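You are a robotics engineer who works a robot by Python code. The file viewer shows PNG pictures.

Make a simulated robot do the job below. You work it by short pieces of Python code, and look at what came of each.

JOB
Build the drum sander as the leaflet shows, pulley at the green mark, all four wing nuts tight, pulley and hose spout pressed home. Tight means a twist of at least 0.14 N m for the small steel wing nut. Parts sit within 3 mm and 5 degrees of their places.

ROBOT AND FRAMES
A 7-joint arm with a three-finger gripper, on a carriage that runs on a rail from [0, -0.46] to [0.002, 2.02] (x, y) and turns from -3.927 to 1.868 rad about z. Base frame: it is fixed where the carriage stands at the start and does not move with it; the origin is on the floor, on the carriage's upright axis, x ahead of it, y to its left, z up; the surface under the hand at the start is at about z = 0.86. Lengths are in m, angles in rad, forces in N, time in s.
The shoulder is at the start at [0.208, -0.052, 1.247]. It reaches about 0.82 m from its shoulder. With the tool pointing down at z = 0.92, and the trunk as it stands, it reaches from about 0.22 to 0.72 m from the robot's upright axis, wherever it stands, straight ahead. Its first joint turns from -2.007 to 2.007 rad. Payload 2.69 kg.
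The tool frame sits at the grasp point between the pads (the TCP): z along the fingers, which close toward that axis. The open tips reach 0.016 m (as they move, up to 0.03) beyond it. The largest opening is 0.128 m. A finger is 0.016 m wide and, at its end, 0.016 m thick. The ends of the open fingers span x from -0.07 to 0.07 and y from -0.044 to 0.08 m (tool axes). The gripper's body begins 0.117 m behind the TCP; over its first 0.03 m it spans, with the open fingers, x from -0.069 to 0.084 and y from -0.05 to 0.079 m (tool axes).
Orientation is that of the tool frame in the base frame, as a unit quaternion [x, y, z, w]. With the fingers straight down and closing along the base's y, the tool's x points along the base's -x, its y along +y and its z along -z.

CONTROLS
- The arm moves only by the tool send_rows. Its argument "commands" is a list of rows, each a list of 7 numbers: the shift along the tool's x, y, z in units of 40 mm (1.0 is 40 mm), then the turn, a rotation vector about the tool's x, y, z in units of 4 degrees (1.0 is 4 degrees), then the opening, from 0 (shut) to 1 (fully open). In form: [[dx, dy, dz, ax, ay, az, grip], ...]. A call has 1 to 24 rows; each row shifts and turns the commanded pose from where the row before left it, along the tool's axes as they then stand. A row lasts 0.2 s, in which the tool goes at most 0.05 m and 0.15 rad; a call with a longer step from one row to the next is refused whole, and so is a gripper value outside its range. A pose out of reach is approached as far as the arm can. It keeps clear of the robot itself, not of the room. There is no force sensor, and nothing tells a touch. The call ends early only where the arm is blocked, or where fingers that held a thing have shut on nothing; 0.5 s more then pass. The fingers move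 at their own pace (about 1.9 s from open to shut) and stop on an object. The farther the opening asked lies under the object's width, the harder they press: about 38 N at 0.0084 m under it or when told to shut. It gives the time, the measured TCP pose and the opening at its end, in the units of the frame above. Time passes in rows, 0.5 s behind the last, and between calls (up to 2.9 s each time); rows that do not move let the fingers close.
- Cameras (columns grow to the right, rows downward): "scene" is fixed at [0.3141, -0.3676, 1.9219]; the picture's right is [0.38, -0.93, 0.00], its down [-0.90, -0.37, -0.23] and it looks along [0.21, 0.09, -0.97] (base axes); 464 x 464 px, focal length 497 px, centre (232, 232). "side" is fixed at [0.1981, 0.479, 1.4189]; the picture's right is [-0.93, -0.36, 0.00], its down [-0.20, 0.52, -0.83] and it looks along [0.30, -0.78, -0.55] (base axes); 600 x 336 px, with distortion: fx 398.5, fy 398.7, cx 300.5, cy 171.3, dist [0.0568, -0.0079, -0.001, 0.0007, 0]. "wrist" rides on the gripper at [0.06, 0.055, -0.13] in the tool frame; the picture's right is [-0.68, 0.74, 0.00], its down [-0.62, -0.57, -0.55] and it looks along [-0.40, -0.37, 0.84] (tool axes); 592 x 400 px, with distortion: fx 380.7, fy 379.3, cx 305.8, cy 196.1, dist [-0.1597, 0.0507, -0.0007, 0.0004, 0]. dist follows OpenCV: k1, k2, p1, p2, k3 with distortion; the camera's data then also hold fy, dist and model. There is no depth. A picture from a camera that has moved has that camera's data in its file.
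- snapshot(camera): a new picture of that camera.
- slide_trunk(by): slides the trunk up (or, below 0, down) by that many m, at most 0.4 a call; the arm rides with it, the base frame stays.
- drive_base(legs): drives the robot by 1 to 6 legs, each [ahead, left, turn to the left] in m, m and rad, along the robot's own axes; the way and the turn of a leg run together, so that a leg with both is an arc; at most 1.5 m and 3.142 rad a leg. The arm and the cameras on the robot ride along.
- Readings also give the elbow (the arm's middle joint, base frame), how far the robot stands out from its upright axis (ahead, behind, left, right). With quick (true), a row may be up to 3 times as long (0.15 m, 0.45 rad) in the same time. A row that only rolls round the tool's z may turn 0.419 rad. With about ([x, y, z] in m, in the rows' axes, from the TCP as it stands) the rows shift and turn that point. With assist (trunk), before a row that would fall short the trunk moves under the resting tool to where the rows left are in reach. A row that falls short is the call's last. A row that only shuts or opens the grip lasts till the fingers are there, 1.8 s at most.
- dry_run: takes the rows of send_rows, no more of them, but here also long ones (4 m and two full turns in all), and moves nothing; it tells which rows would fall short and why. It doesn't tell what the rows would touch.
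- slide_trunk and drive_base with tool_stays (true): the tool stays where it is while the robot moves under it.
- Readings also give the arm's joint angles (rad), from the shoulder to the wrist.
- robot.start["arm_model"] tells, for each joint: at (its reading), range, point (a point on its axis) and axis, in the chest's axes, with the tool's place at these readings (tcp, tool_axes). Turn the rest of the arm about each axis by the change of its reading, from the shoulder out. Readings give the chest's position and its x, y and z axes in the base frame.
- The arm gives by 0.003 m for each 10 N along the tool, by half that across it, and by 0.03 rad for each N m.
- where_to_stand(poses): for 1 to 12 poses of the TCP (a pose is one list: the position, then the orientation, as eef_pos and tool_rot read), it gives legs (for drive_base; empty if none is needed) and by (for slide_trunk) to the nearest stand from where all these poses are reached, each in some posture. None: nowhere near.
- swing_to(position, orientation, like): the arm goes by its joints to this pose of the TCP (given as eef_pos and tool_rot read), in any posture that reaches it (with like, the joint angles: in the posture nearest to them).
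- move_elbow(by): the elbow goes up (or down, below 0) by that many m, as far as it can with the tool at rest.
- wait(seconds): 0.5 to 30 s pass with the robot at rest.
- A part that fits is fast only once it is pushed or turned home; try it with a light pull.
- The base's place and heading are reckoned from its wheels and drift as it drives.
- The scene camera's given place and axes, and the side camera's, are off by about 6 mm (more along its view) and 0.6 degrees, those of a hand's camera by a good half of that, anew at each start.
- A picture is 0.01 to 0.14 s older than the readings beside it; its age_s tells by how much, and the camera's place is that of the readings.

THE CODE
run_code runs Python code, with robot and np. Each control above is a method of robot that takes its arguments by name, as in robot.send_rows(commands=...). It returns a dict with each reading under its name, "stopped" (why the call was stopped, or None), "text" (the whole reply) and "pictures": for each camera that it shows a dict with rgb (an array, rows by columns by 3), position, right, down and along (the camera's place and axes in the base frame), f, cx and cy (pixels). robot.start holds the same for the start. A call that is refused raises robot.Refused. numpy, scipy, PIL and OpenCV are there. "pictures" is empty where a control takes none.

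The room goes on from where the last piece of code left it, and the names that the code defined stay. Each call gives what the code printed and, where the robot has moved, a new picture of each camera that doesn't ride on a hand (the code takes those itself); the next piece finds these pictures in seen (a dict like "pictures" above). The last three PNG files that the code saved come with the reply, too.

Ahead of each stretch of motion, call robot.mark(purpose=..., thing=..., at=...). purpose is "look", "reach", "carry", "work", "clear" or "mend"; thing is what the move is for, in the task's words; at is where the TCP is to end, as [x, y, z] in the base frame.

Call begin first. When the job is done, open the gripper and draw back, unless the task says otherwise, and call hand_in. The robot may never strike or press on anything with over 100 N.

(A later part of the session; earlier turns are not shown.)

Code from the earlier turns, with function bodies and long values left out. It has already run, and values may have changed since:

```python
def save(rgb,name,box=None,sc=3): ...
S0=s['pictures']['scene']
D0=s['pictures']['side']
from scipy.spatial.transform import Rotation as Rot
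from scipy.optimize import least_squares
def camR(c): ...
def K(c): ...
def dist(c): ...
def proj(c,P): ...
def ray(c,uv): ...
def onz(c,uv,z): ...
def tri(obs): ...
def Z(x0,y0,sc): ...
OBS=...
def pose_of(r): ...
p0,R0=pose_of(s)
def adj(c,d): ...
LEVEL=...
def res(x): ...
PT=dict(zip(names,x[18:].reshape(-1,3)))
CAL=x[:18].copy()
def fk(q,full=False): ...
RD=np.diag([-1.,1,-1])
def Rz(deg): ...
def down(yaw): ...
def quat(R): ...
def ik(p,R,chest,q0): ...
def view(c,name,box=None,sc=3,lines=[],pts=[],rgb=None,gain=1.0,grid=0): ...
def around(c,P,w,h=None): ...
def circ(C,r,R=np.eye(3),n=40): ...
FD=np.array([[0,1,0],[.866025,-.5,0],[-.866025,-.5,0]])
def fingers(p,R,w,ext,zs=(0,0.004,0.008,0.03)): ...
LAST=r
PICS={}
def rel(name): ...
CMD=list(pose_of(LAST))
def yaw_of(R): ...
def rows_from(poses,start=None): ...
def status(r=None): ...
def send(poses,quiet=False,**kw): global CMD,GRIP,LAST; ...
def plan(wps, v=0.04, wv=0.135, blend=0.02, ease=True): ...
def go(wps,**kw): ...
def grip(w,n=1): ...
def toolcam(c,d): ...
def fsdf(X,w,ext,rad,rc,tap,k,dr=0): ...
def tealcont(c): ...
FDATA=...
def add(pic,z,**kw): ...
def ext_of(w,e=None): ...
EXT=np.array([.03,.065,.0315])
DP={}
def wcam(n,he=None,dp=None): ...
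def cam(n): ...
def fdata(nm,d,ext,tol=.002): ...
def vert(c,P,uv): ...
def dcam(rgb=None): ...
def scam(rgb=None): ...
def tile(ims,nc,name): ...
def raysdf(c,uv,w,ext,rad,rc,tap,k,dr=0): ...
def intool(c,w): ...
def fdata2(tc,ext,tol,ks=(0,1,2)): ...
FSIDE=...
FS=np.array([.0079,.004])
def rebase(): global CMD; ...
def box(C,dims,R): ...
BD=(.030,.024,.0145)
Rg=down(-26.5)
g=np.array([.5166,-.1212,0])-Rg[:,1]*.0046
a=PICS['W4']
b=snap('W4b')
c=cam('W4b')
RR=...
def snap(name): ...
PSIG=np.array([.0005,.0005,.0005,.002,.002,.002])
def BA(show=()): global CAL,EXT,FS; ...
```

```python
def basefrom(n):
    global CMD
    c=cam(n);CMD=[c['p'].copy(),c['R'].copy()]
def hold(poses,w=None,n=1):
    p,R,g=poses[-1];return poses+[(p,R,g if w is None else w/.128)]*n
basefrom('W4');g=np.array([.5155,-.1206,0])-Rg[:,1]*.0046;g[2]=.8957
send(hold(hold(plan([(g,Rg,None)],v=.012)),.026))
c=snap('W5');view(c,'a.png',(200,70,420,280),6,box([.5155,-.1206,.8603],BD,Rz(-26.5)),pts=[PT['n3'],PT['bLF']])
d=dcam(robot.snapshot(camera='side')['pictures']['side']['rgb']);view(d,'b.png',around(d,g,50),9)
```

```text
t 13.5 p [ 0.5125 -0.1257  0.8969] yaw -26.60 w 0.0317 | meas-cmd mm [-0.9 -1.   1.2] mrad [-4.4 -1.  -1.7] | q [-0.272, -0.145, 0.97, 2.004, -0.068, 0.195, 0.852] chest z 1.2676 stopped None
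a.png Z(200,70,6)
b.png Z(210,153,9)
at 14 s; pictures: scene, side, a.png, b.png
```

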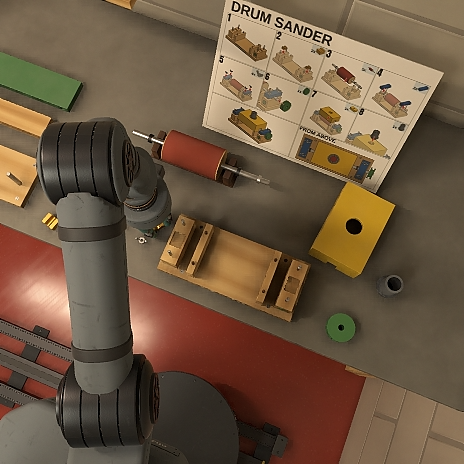

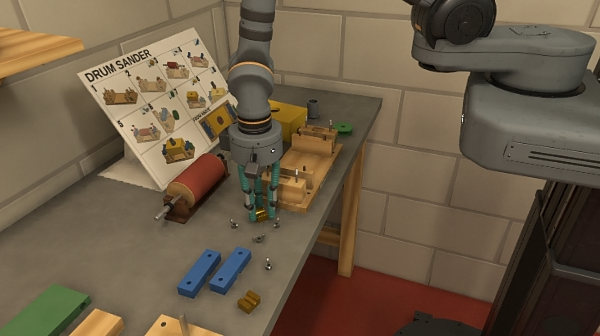

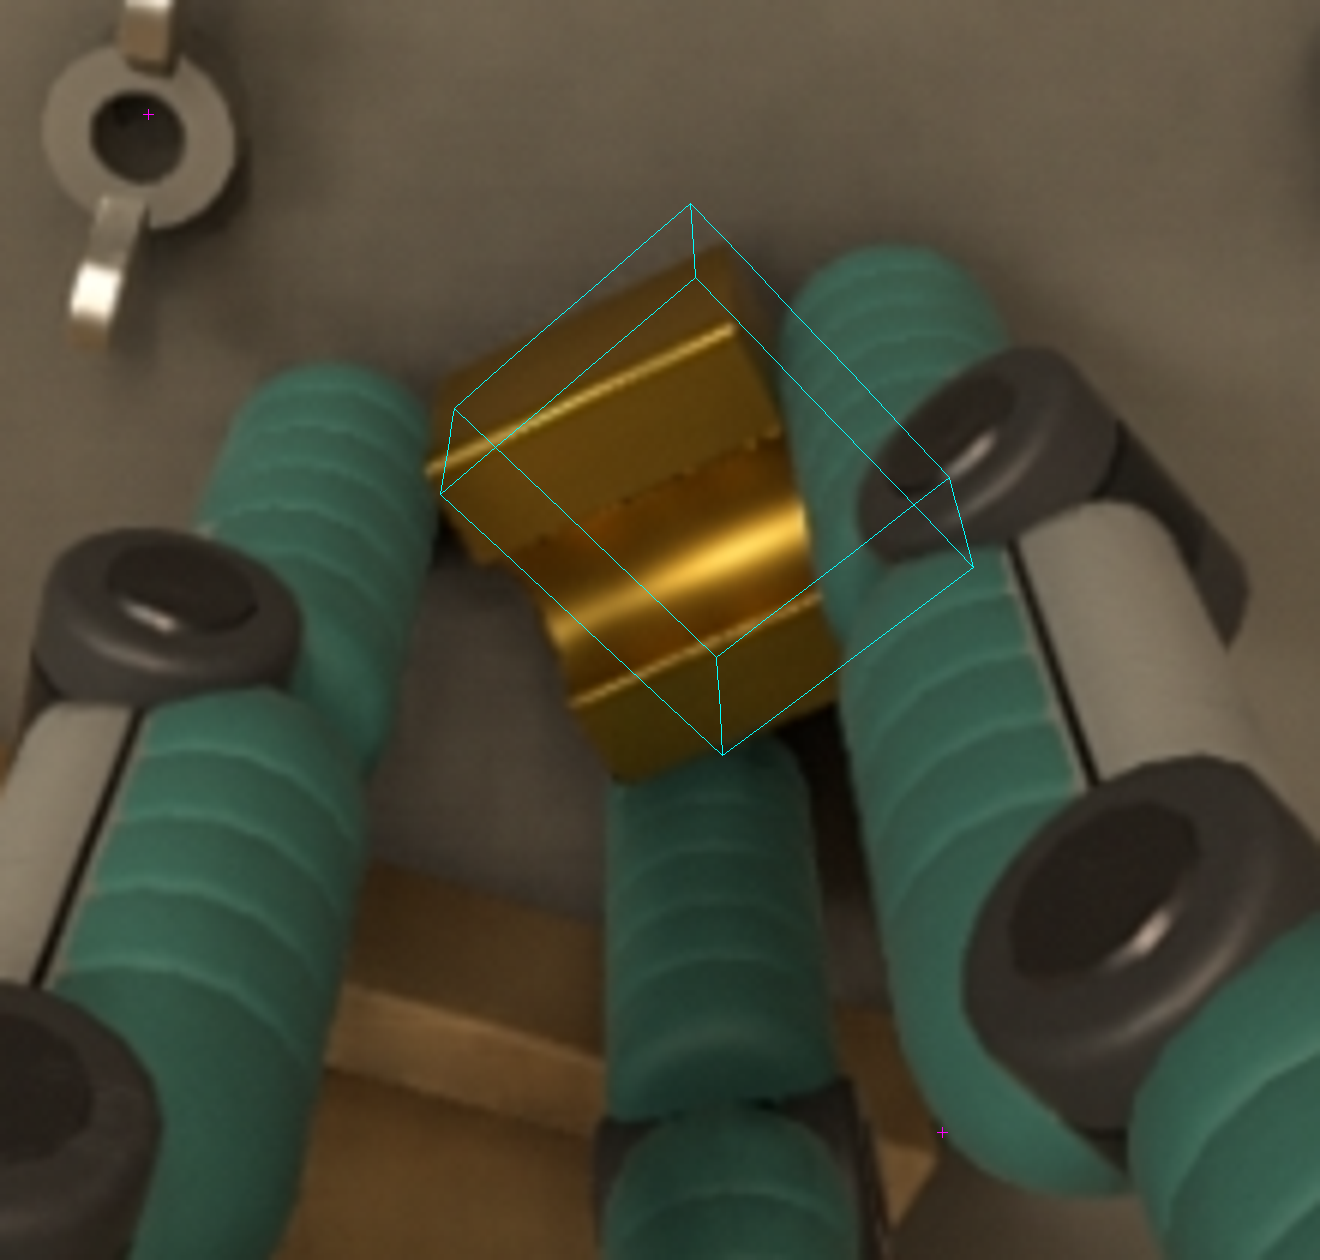

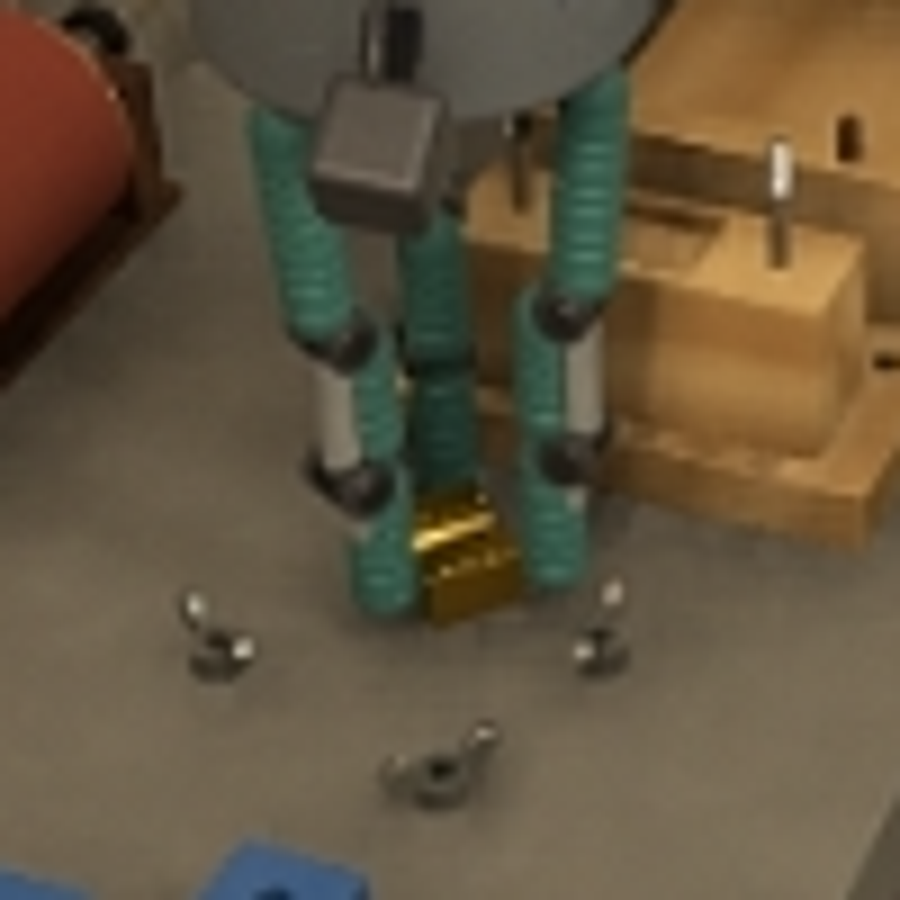

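```python
def fitpose(c,pairs,C0,R0_,sig=(.01,.01,.01,.3,.3,.3),px=.4):
    M=np.array([a for a,b in pairs],float);U=np.array([b for a,b in pairs]);C0=np.array(C0,float)
    f=lambda x:np.r_[((proj(c,C0+x[:3]+M@(Rot.from_rotvec(x[3:]).as_matrix()@R0_).T)-U)/px).ravel(),x/np.array(sig)]
    r=least_squares(f,np.zeros(6),x_scale=.001,loss='soft_l1',f_scale=2);x=r.x;R=Rot.from_rotvec(x[3:]).as_matrix()@R0_
    print('fit C',C0+x[:3],'eul',Rot.from_matrix(R).as_euler('xyz',degrees=True).round(2),'res px',(r.fun[:-6]*px).round(1))
    return C0+x[:3],R
def loc(n,obs,sig=(.001,.001,.0008,.002,.002,.002)):
    P=np.array([PT[k] if isinstance(k,str) else k for k,u in obs]);U=np.array([u for k,u in obs])
    f=lambda x:np.r_[((proj(wcam(n,dp=x),P)-U)/.4).ravel(),x/np.array(sig)]
    r=least_squares(f,np.zeros(6),x_scale=.001,loss='soft_l1',f_scale=2);DP[n]=r.x
    for k,u in obs:
        if isinstance(k,str): OBS[k][n]=np.array(u)
    print('loc',n,(r.x*1e3).round(2),'res',(r.fun[:-6]*.4).round(1));return wcam(n)
z=Z(200,70,6)
c=loc('W5',[('n3',z(138,137)),('bLF',z(940,1155))])
a_,b_,h_=.015,.012,.0145
C,R=fitpose(c,[((-a_,-b_,h_),z(424,468)),((-a_,b_,h_),z(732,322)),((a_,-b_,h_),z(622,787)),((-.0065,-b_,h_),z(484,566)),((.0065,-b_,h_),z(570,704)),((-a_,b_,0),z(723,246)),((-a_,-b_,0),z(441,385))],[.5155,-.1206,.8603],Rz(-42),(.01,.01,.0005,.02,.02,.3))
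def inhand(c,C,R): return c['R'].T@(C-c['p']),c['R'].T@R
HC,HR=inhand(c,C,R);print(HC)
for w in [.0317,.038]:
    F=(FD*(w/2+.008)-HC)@HR;print(w,F[:,:2]*1e3,[np.hypot(abs(f[0])-.034,f[1])-.011 for f in F])
```

```text
loc W5 [ 0.04  1.13 -1.54  0.24 -0.07 -0.88] res [ 0.2 -0.  -0.2 -0.1]
fit C [ 0.5142 -0.1227  0.8599] eul [  0.14  -0.43 -41.62] res px [-0.2  0.3  0.2 -0.1  0.2  0.1 -0.2 -0.1 -0.1 -0.2  0.6 -0.1 -0.3  0.1]
[-0.0005  0.0025  0.0355]
0.0317 [[ -5.8662  20.6121]
 [-16.5783 -19.2836]
 [ 23.3287  -8.6134]] [np.float64(0.02387646767228634), np.float64(0.014987939422270898), np.float64(0.002713766934349165)]
0.038 [[ -6.6799  23.6551]
 [-18.8068 -21.5098]
 [ 26.3709  -9.4303]] [np.float64(0.025137968381443426), np.float64(0.0153344512987089), np.float64(0.0011298524661294933)]
at 14 s; pictures: none, as the robot has not moved
```

```python
def tcp_for(C,R):
    Rt=R@HR.T;return np.array(C)-Rt@HC,Rt
HR=RD.T@Rz(-41.62-yaw_of(c['R']))
BY=-0.2;KL=np.array([.4897,-.1902,.9226])
pt,Rt=tcp_for(KL+[0,0,.034],Rz(BY));print(pt,yaw_of(Rt))
robot.mark(purpose='carry',thing='first brass bearing',at=list(pt-[0,0,.038]))
basefrom('W5');p_=CMD[0]
send(hold(plan([(p_+[0,0,.03],None,None),([p_[0]-.004,p_[1]-.005,1.012],Rt,None),(pt+[0,0,.018],Rt,None),(pt,Rt,None)],v=.03)))
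c=snap('W6');view(c,'a.png',(160,60,460,300),5,box(c['p']+c['R']@HC,BD,c['R']@HR),pts=[PT[k] for k in PT if k[:2] in('kL','sL','tL','pL')]);view(c,'b.png',None,2.5,pts=list(PT.values()))
```

```text
[ 0.4898 -0.1928  0.9921] 14.770100186804514
t 16.1 p [ 0.4897 -0.1942  0.9918] yaw 14.82 w 0.0307 | meas-cmd mm [-0.1 -1.4 -0.3] mrad [-2.2  1.7  0.8] | q [-0.058, -0.283, 0.597, 2.251, -0.087, 0.342, -0.003] chest z 1.2676 stopped None
a.png Z(160,60,5)
b.png Z(0,0,2.5)
at 16 s; pictures: scene, side, a.png, b.png
```

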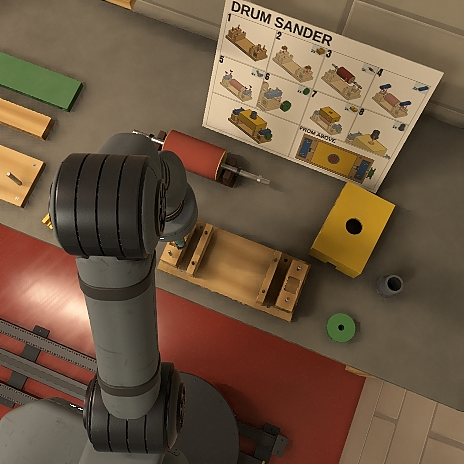

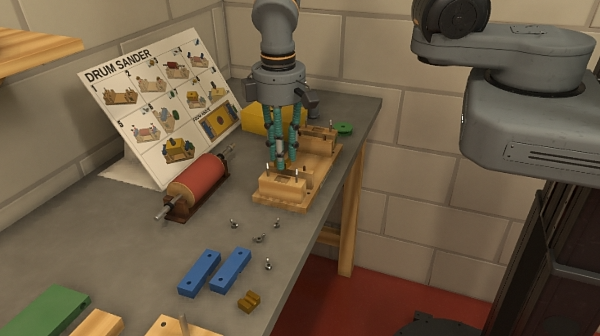

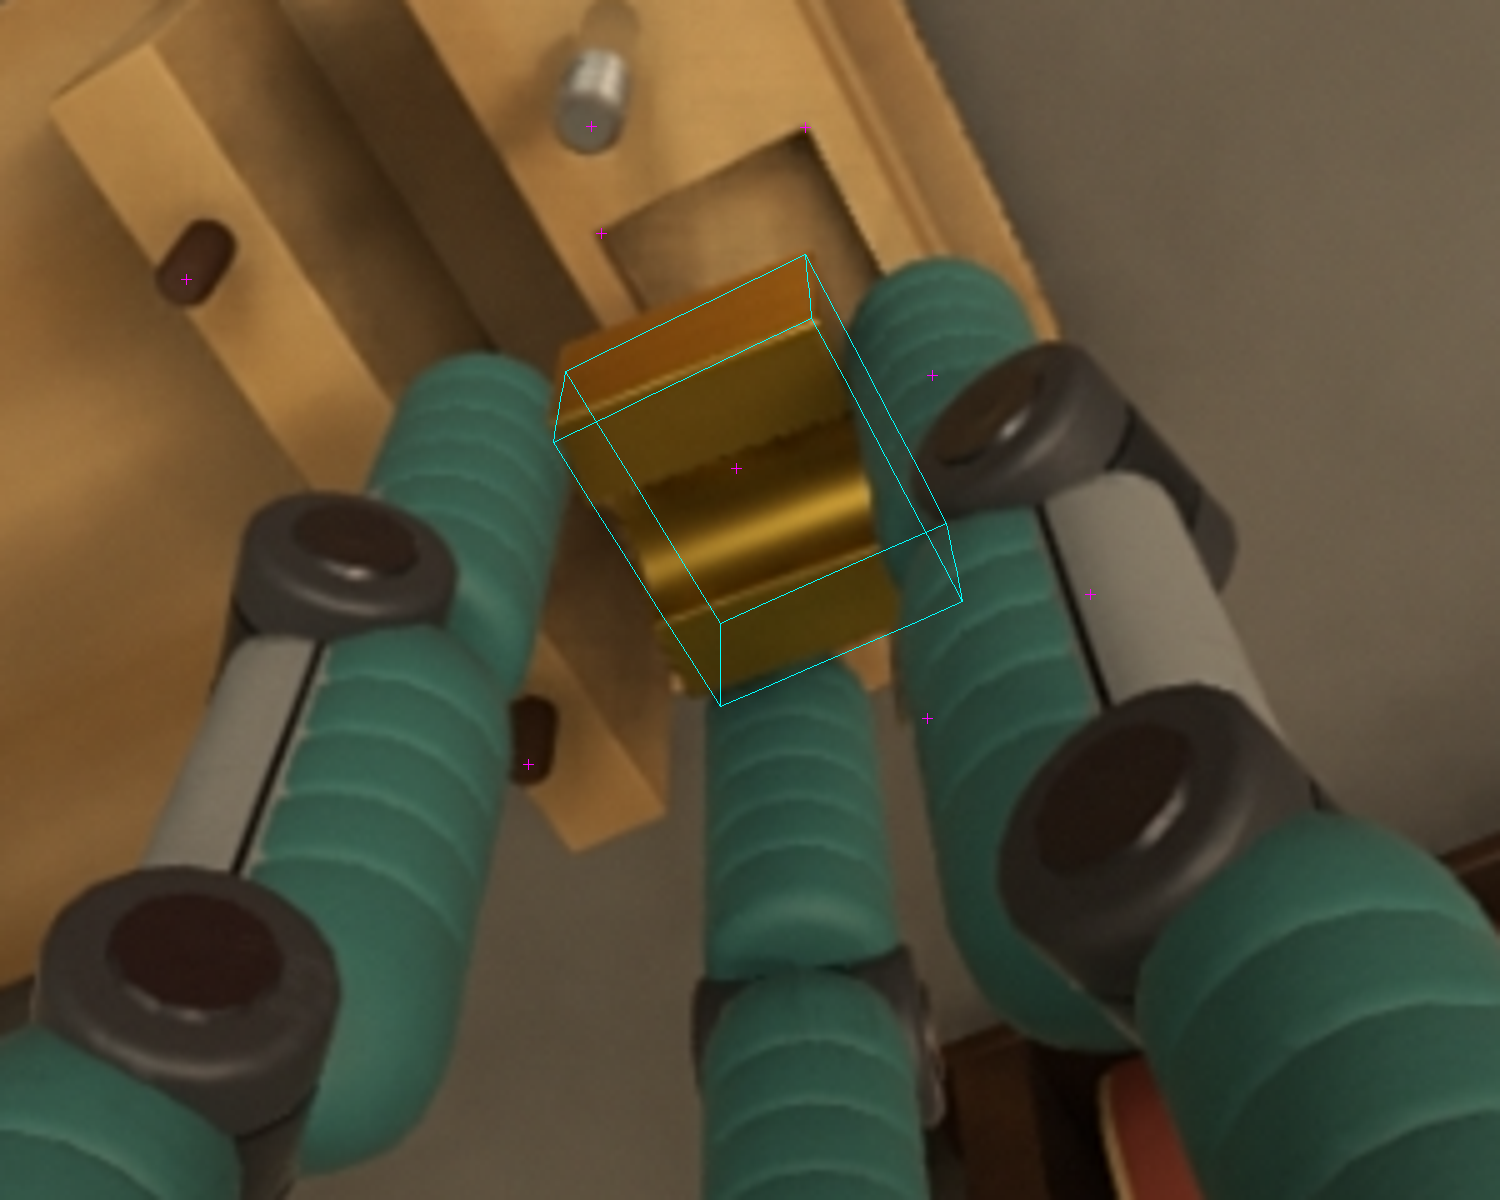

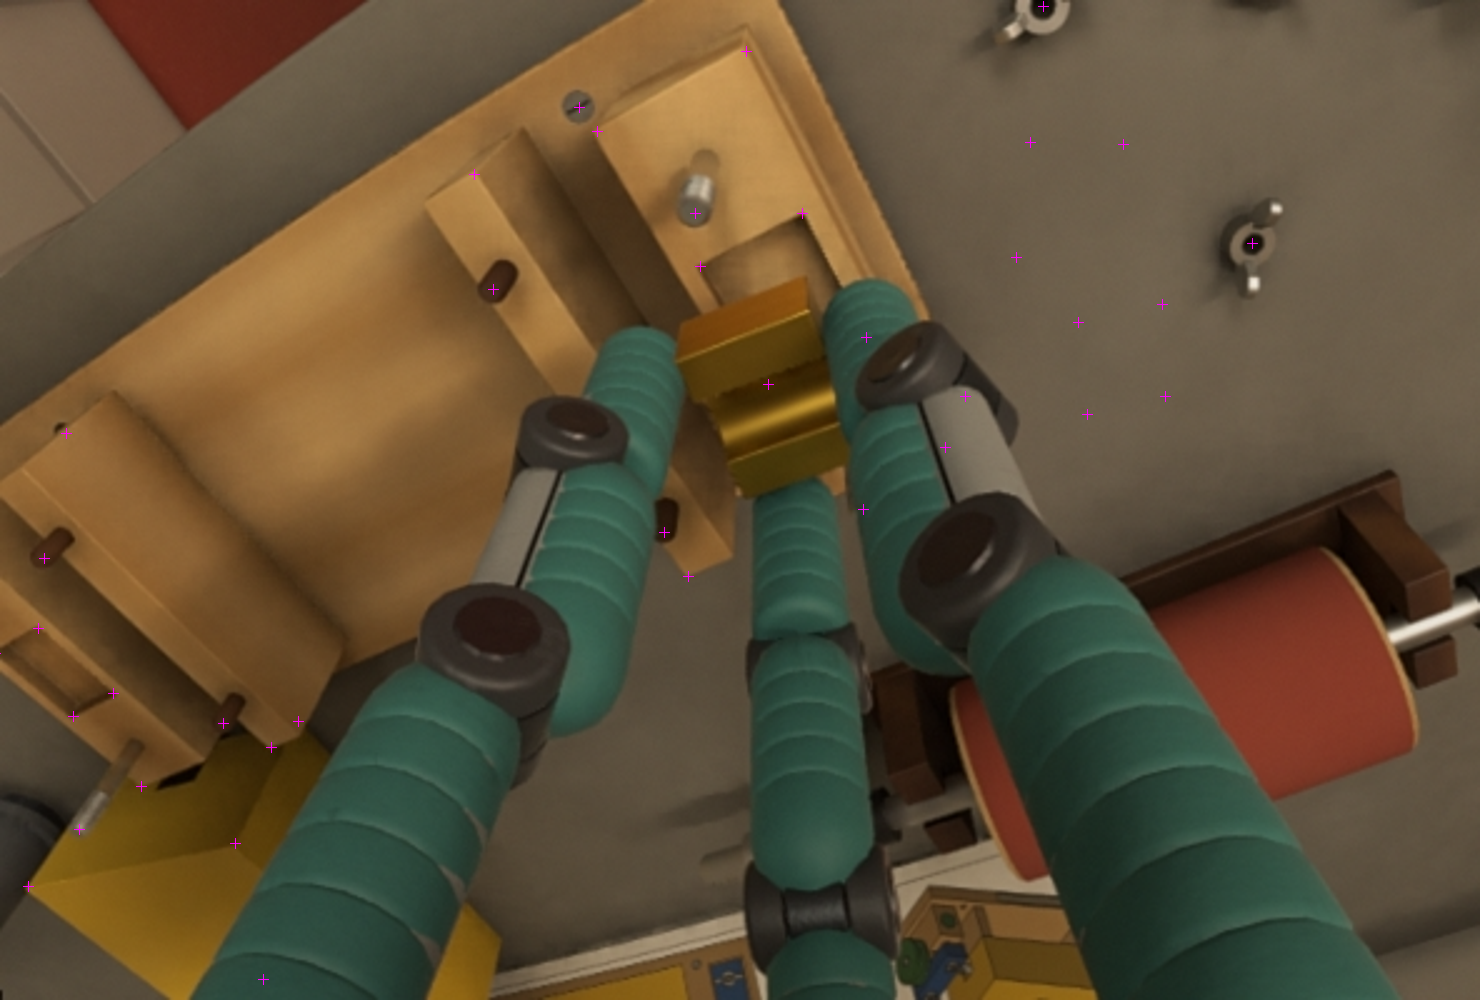

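```python
z=Z(160,60,5);y=Z(0,0,2.5)
add('W6',z,sLN=(588,124),pLN=(184,280),pLF=(527,762),kL_LN=(808,126),kL_RN=(600,232),wL_LN=(150,45),wL_RF=(576,852))
add('W6',y,scLN=(578,106),n1=(1253,243),n3=(1043,7),tL_LN=(743,48),tL_RN=(595,130),pRN=(42,556),sRF=(81,828),h2=(28,887),h1=(238,843),kR_LN=(37,630),kR_LF=(115,694),kR_RF=(75,715),wR_RF=(274,746))
BA(('k','sL','sR','n','h1b','p'))
c=cam('W6');view(c,'a.png',(255,100,355,210),12,gain=1.5)
```

```text
[[ 0.0067  0.0005  0.0063  0.0121  0.0064  0.0052]
 [ 0.0021 -0.0051  0.0058  0.004   0.0038  0.0052]
 [-0.001  -0.0018  0.0056  0.0029  0.0011 -0.0034]] sd [0.0003 0.0004 0.0004 0.0017 0.0017 0.001 ] [0.03   0.0706 0.0297] [0.0079 0.004 ] rms 0.6634709179218419
W0 [ 0.12  0.06 -0.19 -0.81 -2.88  0.5 ]
W2 [-1.87  0.29  0.69  0.82  2.46  1.12]
W3 [ 0.09 -0.32 -0.04  0.37  0.61  0.98]
W4 [ 0.25 -0.44  0.11 -0.36 -2.39 -1.16]
W5 [ 0.01  0.83 -1.16  0.45  0.02 -0.77]
W6 [ 0.24 -0.04  0.23 -0.67  0.18 -0.61]
 bad W4 bLN [ 0.4 -1.3]
 bad D tL_LN [-1.1  0.1]
sLF [ 0.5238 -0.1907  0.9568]
sLN [ 0.4558 -0.1905  0.957 ]
sRF [ 0.5232 -0.4403  0.9569]
sRN [ 0.455  -0.4398  0.9571]
pLF [ 0.5236 -0.2395  0.9334]
pLN [ 0.4555 -0.2395  0.9334]
pRF [ 0.5234 -0.3909  0.9333]
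pRN [ 0.4551 -0.3911  0.9333]
kL_LF [ 0.5052 -0.1783  0.9225]
kL_LN [ 0.474  -0.1779  0.9231]
kL_RN [ 0.4742 -0.2022  0.923 ]
kL_RF [ 0.5053 -0.2024  0.9228]
kR_LF [ 0.5042 -0.429   0.9229]
kR_LN [ 0.4744 -0.4297  0.9231]
kR_RN [ 0.4745 -0.4522  0.9228]
kR_RF [ 0.5049 -0.4513  0.9227]
h1b [ 0.5784 -0.453   0.8607]
pul [ 0.4522 -0.5666  0.8781]
n1 [ 0.5527 -0.0756  0.8668]
n2 [ 0.4849 -0.0542  0.8669]
n3 [ 0.4694 -0.1084  0.8669]
n4 [0.4376 0.0039 0.8669]
a.png Z(255,100,12)
at 16 s; pictures: a.png
```

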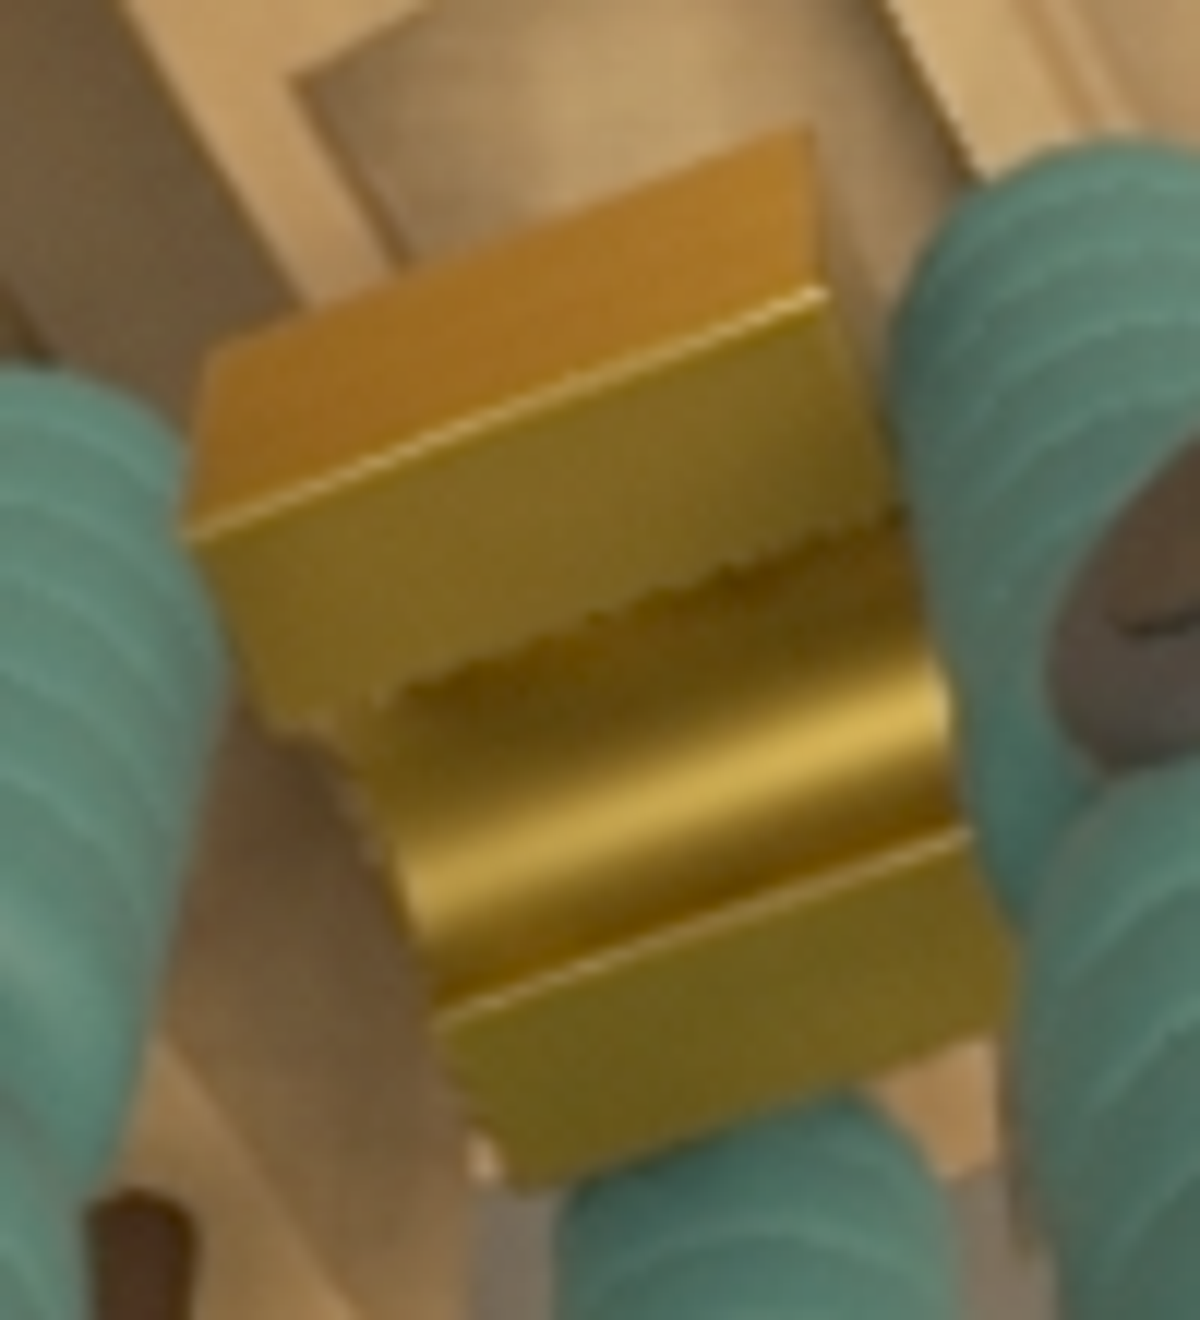

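```python
z=Z(255,100,12)
C,R=fitpose(c,[((-a_,-b_,h_),z(178,540)),((-a_,b_,h_),z(828,286)),((a_,-b_,h_),z(520,1200)),((-.0065,-b_,h_),z(280,740)),((.0065,-b_,h_),z(432,1020)),((-a_,b_,0),z(810,118)),((-a_,-b_,0),z(208,356))],c['p']+c['R']@HC,c['R']@HR,(.01,.01,.0005,.02,.02,.3))
HC,HR=inhand(c,C,R);print(HC)
for w in [.0307,.036]:
    F=(FD*(w/2+.008)+[0,0,.025]-HC)@HR;print(w,F[:,:2]*1e3,[np.hypot(abs(f[0])-.034,f[1])-.011 for f in F])
z=Z(160,60,5);print(np.linalg.norm(np.diff(onz(c,[z(556,118),z(621,130)],.957),axis=0)),vert(c,PT['sLN'],z(598,78)),vert(c,PT['sLN'],z(611,25)))
```

```text
fit C [ 0.4884 -0.1922  0.957 ] eul [ 0.12  1.36 -4.94] res px [-0.1 -0.2  0.   0.   0.2 -0.4  0.1 -0.4 -0.1  0.  -0.   0.5 -0.1  0.4]
[0.0008 0.0025 0.035 ]
0.0307 [[ -6.481   19.9894]
 [-13.6948 -19.8054]
 [ 24.3668  -6.1528]] [np.float64(0.02301280822925265), np.float64(0.017364710314298617), np.float64(0.0004304848807699206)]
0.036 [[ -7.3751  22.4838]
 [-15.4075 -21.8273]
 [ 26.9736  -6.6253]] [np.float64(0.023848351212135844), np.float64(0.017672498409671063), np.float64(-0.0013426560352670508)]
0.005523800327979083 (np.float64(0.9426209822592977), array([0.1593, 0.037 ])) (np.float64(0.922832240884509), array([0.0367, 0.0086]))
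at 16 s; pictures: none, as the robot has not moved
```

```python
HR=c['R'].T@Rz(-4.94)
HR=RD.T@Rz(-4.94-yaw_of(c['R']))
KL=np.array([.4897,-.1903,.9229])
pt,Rt=tcp_for(KL+[-.0012,-.0003,.003],Rz(BY));basefrom('W6')
send(hold(plan([(pt+[-.0005,0,.024],Rt,None),(pt,Rt,None)],v=.012,blend=.005)))
def showB(c,K):
    view(c,'a.png',(235,85,365,215),10,box(c['p']+c['R']@HC,BD,c['R']@HR)[:2]+box(K,(.0312,.0243,0),Rz(BY))[:1],gain=1.4)
    view(c,'b.png',(235,85,365,215),10,gain=1.4)
    view(c,'c.png',(130,20,430,260),4,pts=[PT[k] for k in PT if k[0] in 'kstpw'])
c=snap('W7');showB(c,KL)
```

```text
t 17.5 p [ 0.4916 -0.1917  0.9604] yaw 19.58 w 0.0307 | meas-cmd mm [ 1.5  0.9 -0.5] mrad [ 6.3 -1.   1.1] | q [-0.044, -0.304, 0.705, 2.244, -0.031, 0.22, -0.072] chest z 1.2676 stopped None
a.png Z(235,85,10)
b.png Z(235,85,10)
c.png Z(130,20,4)
at 18 s; pictures: scene, side, a.png, b.png, c.png
```

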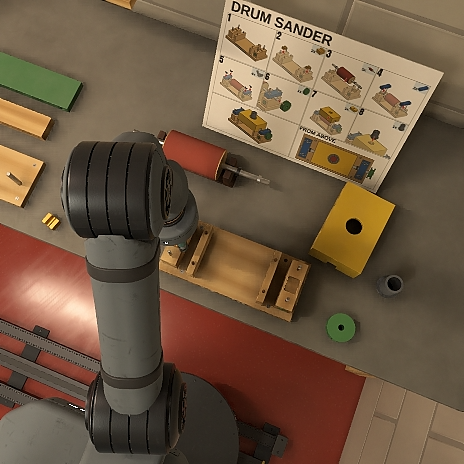

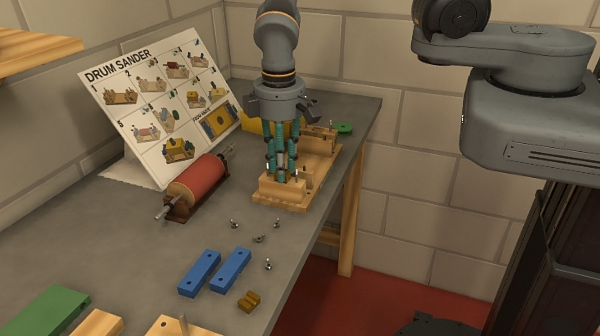

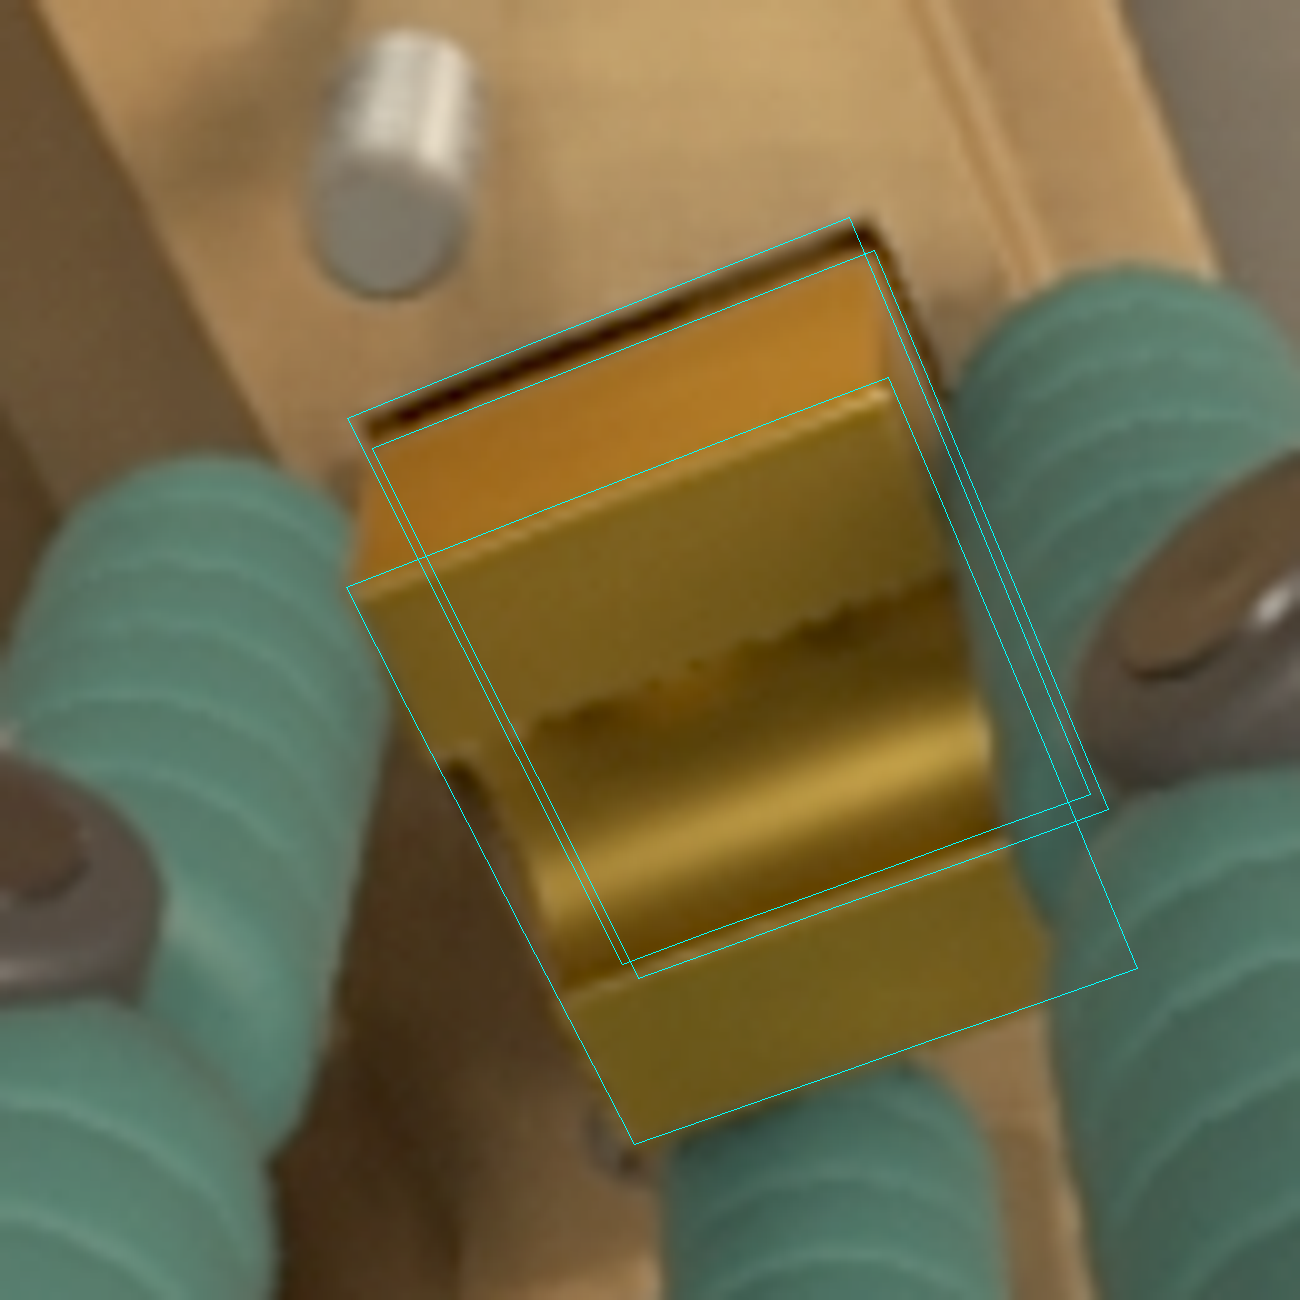

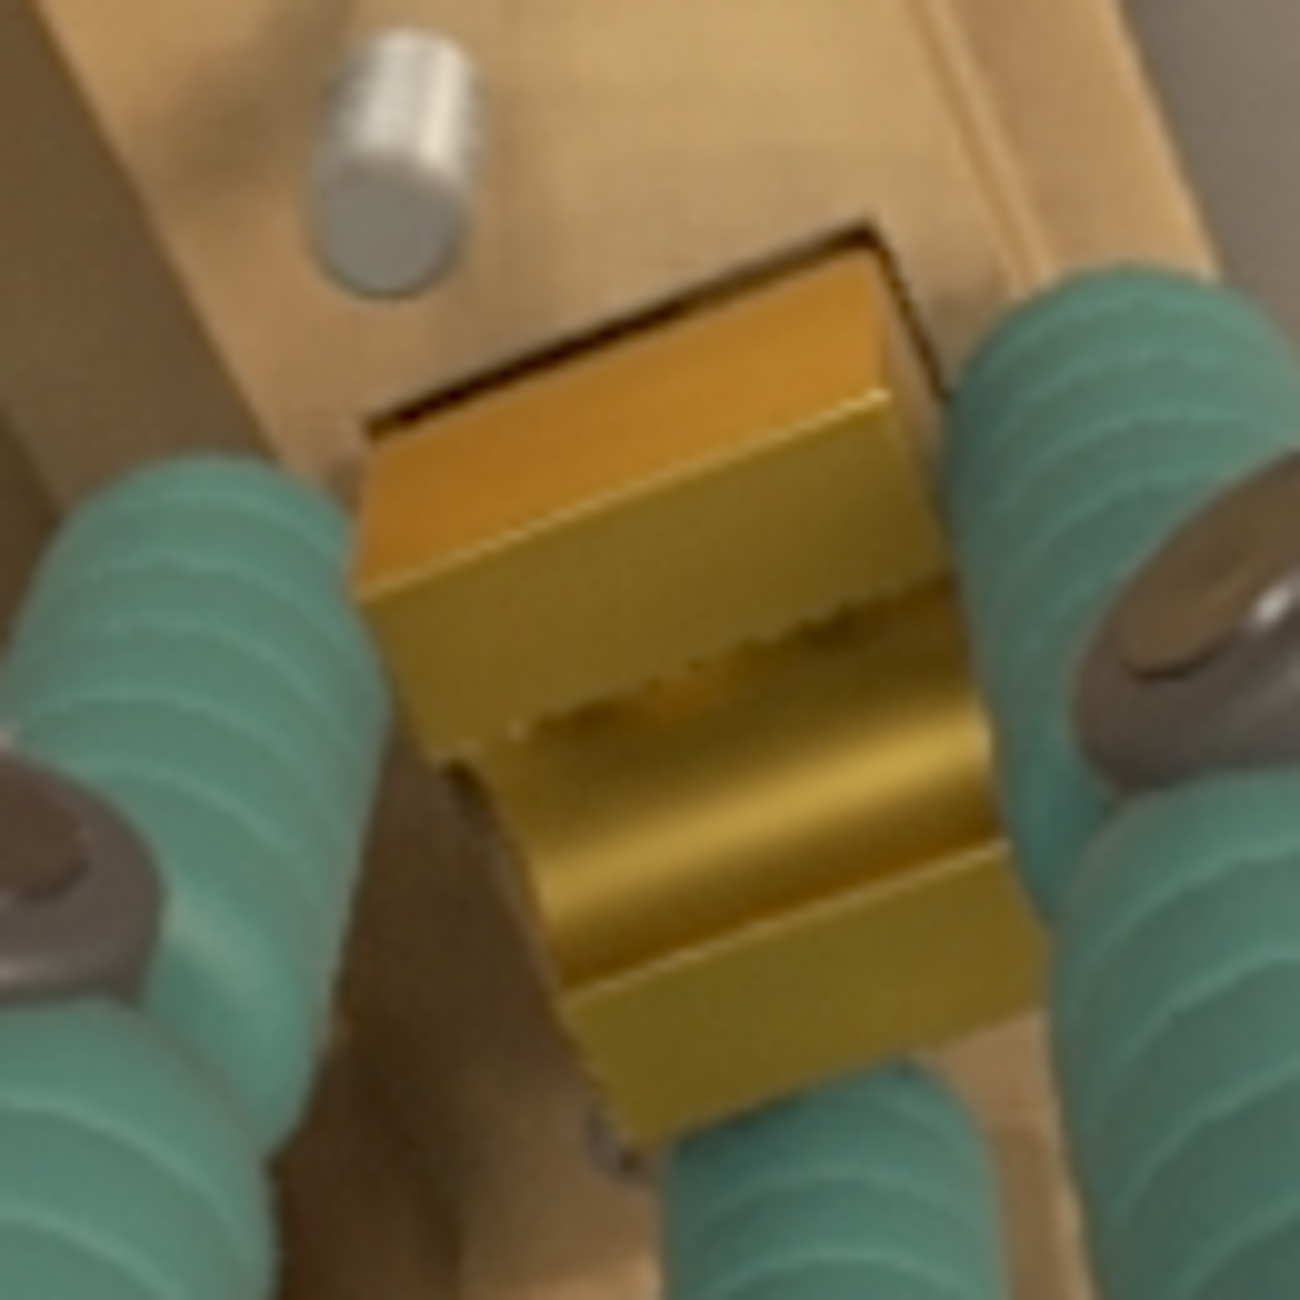

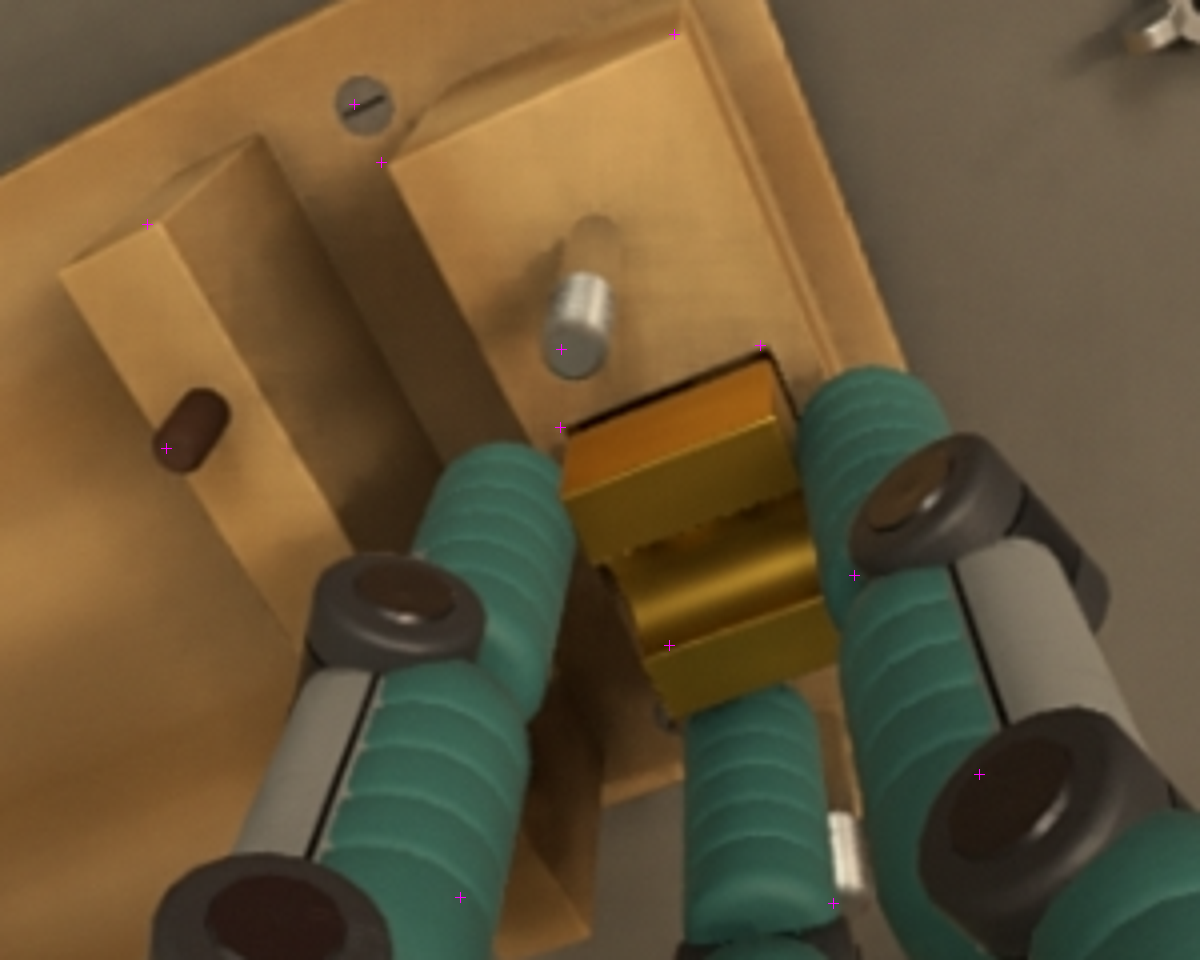

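```python
z=Z(235,85,10);y=Z(130,20,4)
c=loc('W7',[('sLN',z(389,222)),('kL_LN',z(869,212)),('kL_RN',z(361,415)),('scLN',y(364,105)),('tL_RN',y(388,164)),('tL_LN',y(682,32)),('wL_LN',y(160,222)),('pLN',y(177,448))])
C,R=fitpose(c,[((-a_,-b_,h_),z(349,595)),((-a_,b_,h_),z(889,388)),((a_,-b_,h_),z(640,1152)),((-.0065,-b_,h_),z(434,765)),((.0065,-b_,h_),z(560,1000)),((-a_,b_,0),z(874,245)),((-a_,-b_,0),z(373,446))],c['p']+c['R']@HC,c['R']@HR,(.01,.01,.0005,.02,.02,.3))
print((C-KL)*1e3,c['p'])
```

```text
loc W7 [-0.46 -0.74  0.73  0.17 -0.1  -0.37] res [-0.8 -0.2  0.1  0.   1.1  0.1 -0.4 -0.1  0.7 -0.4  0.3  0.6 -0.6  0.5 -0.1 -0.3]
fit C [ 0.4894 -0.19    0.9265] eul [0.77 1.01 0.12] res px [-0.2  0.2  0.1 -0.3 -0.1 -0.6  0.1 -0.3  0.1  0.   0.1  0.5 -0.1  0.4]
[-0.3143  0.3105  3.5711] [ 0.4911 -0.1924  0.9611]
at 18 s; pictures: none, as the robot has not moved
```

```python
def nudge(d,dyaw=0,v=.006,w=None,settle=1,**kw):
    return send(hold(plan([(CMD[0]+np.array(d)*1e-3,Rz(dyaw)@CMD[1],w)],v=v),n=settle),**kw)
basefrom('W7');nudge([.2,-.3,-7.8],-.2)
c=snap('W8');showB(c,KL)
```

```text
t 18.6 p [ 0.4912 -0.1928  0.9582] yaw 19.45 w 0.0307 | meas-cmd mm [-0.1 -0.1  4.9] mrad [1.5 2.4 1.6] | q [-0.04, -0.305, 0.719, 2.232, -0.017, 0.222, -0.087] chest z 1.2676 stopped None
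a.png Z(235,85,10)
b.png Z(235,85,10)
c.png Z(130,20,4)
at 19 s; pictures: scene, side, a.png, b.png, c.png
```

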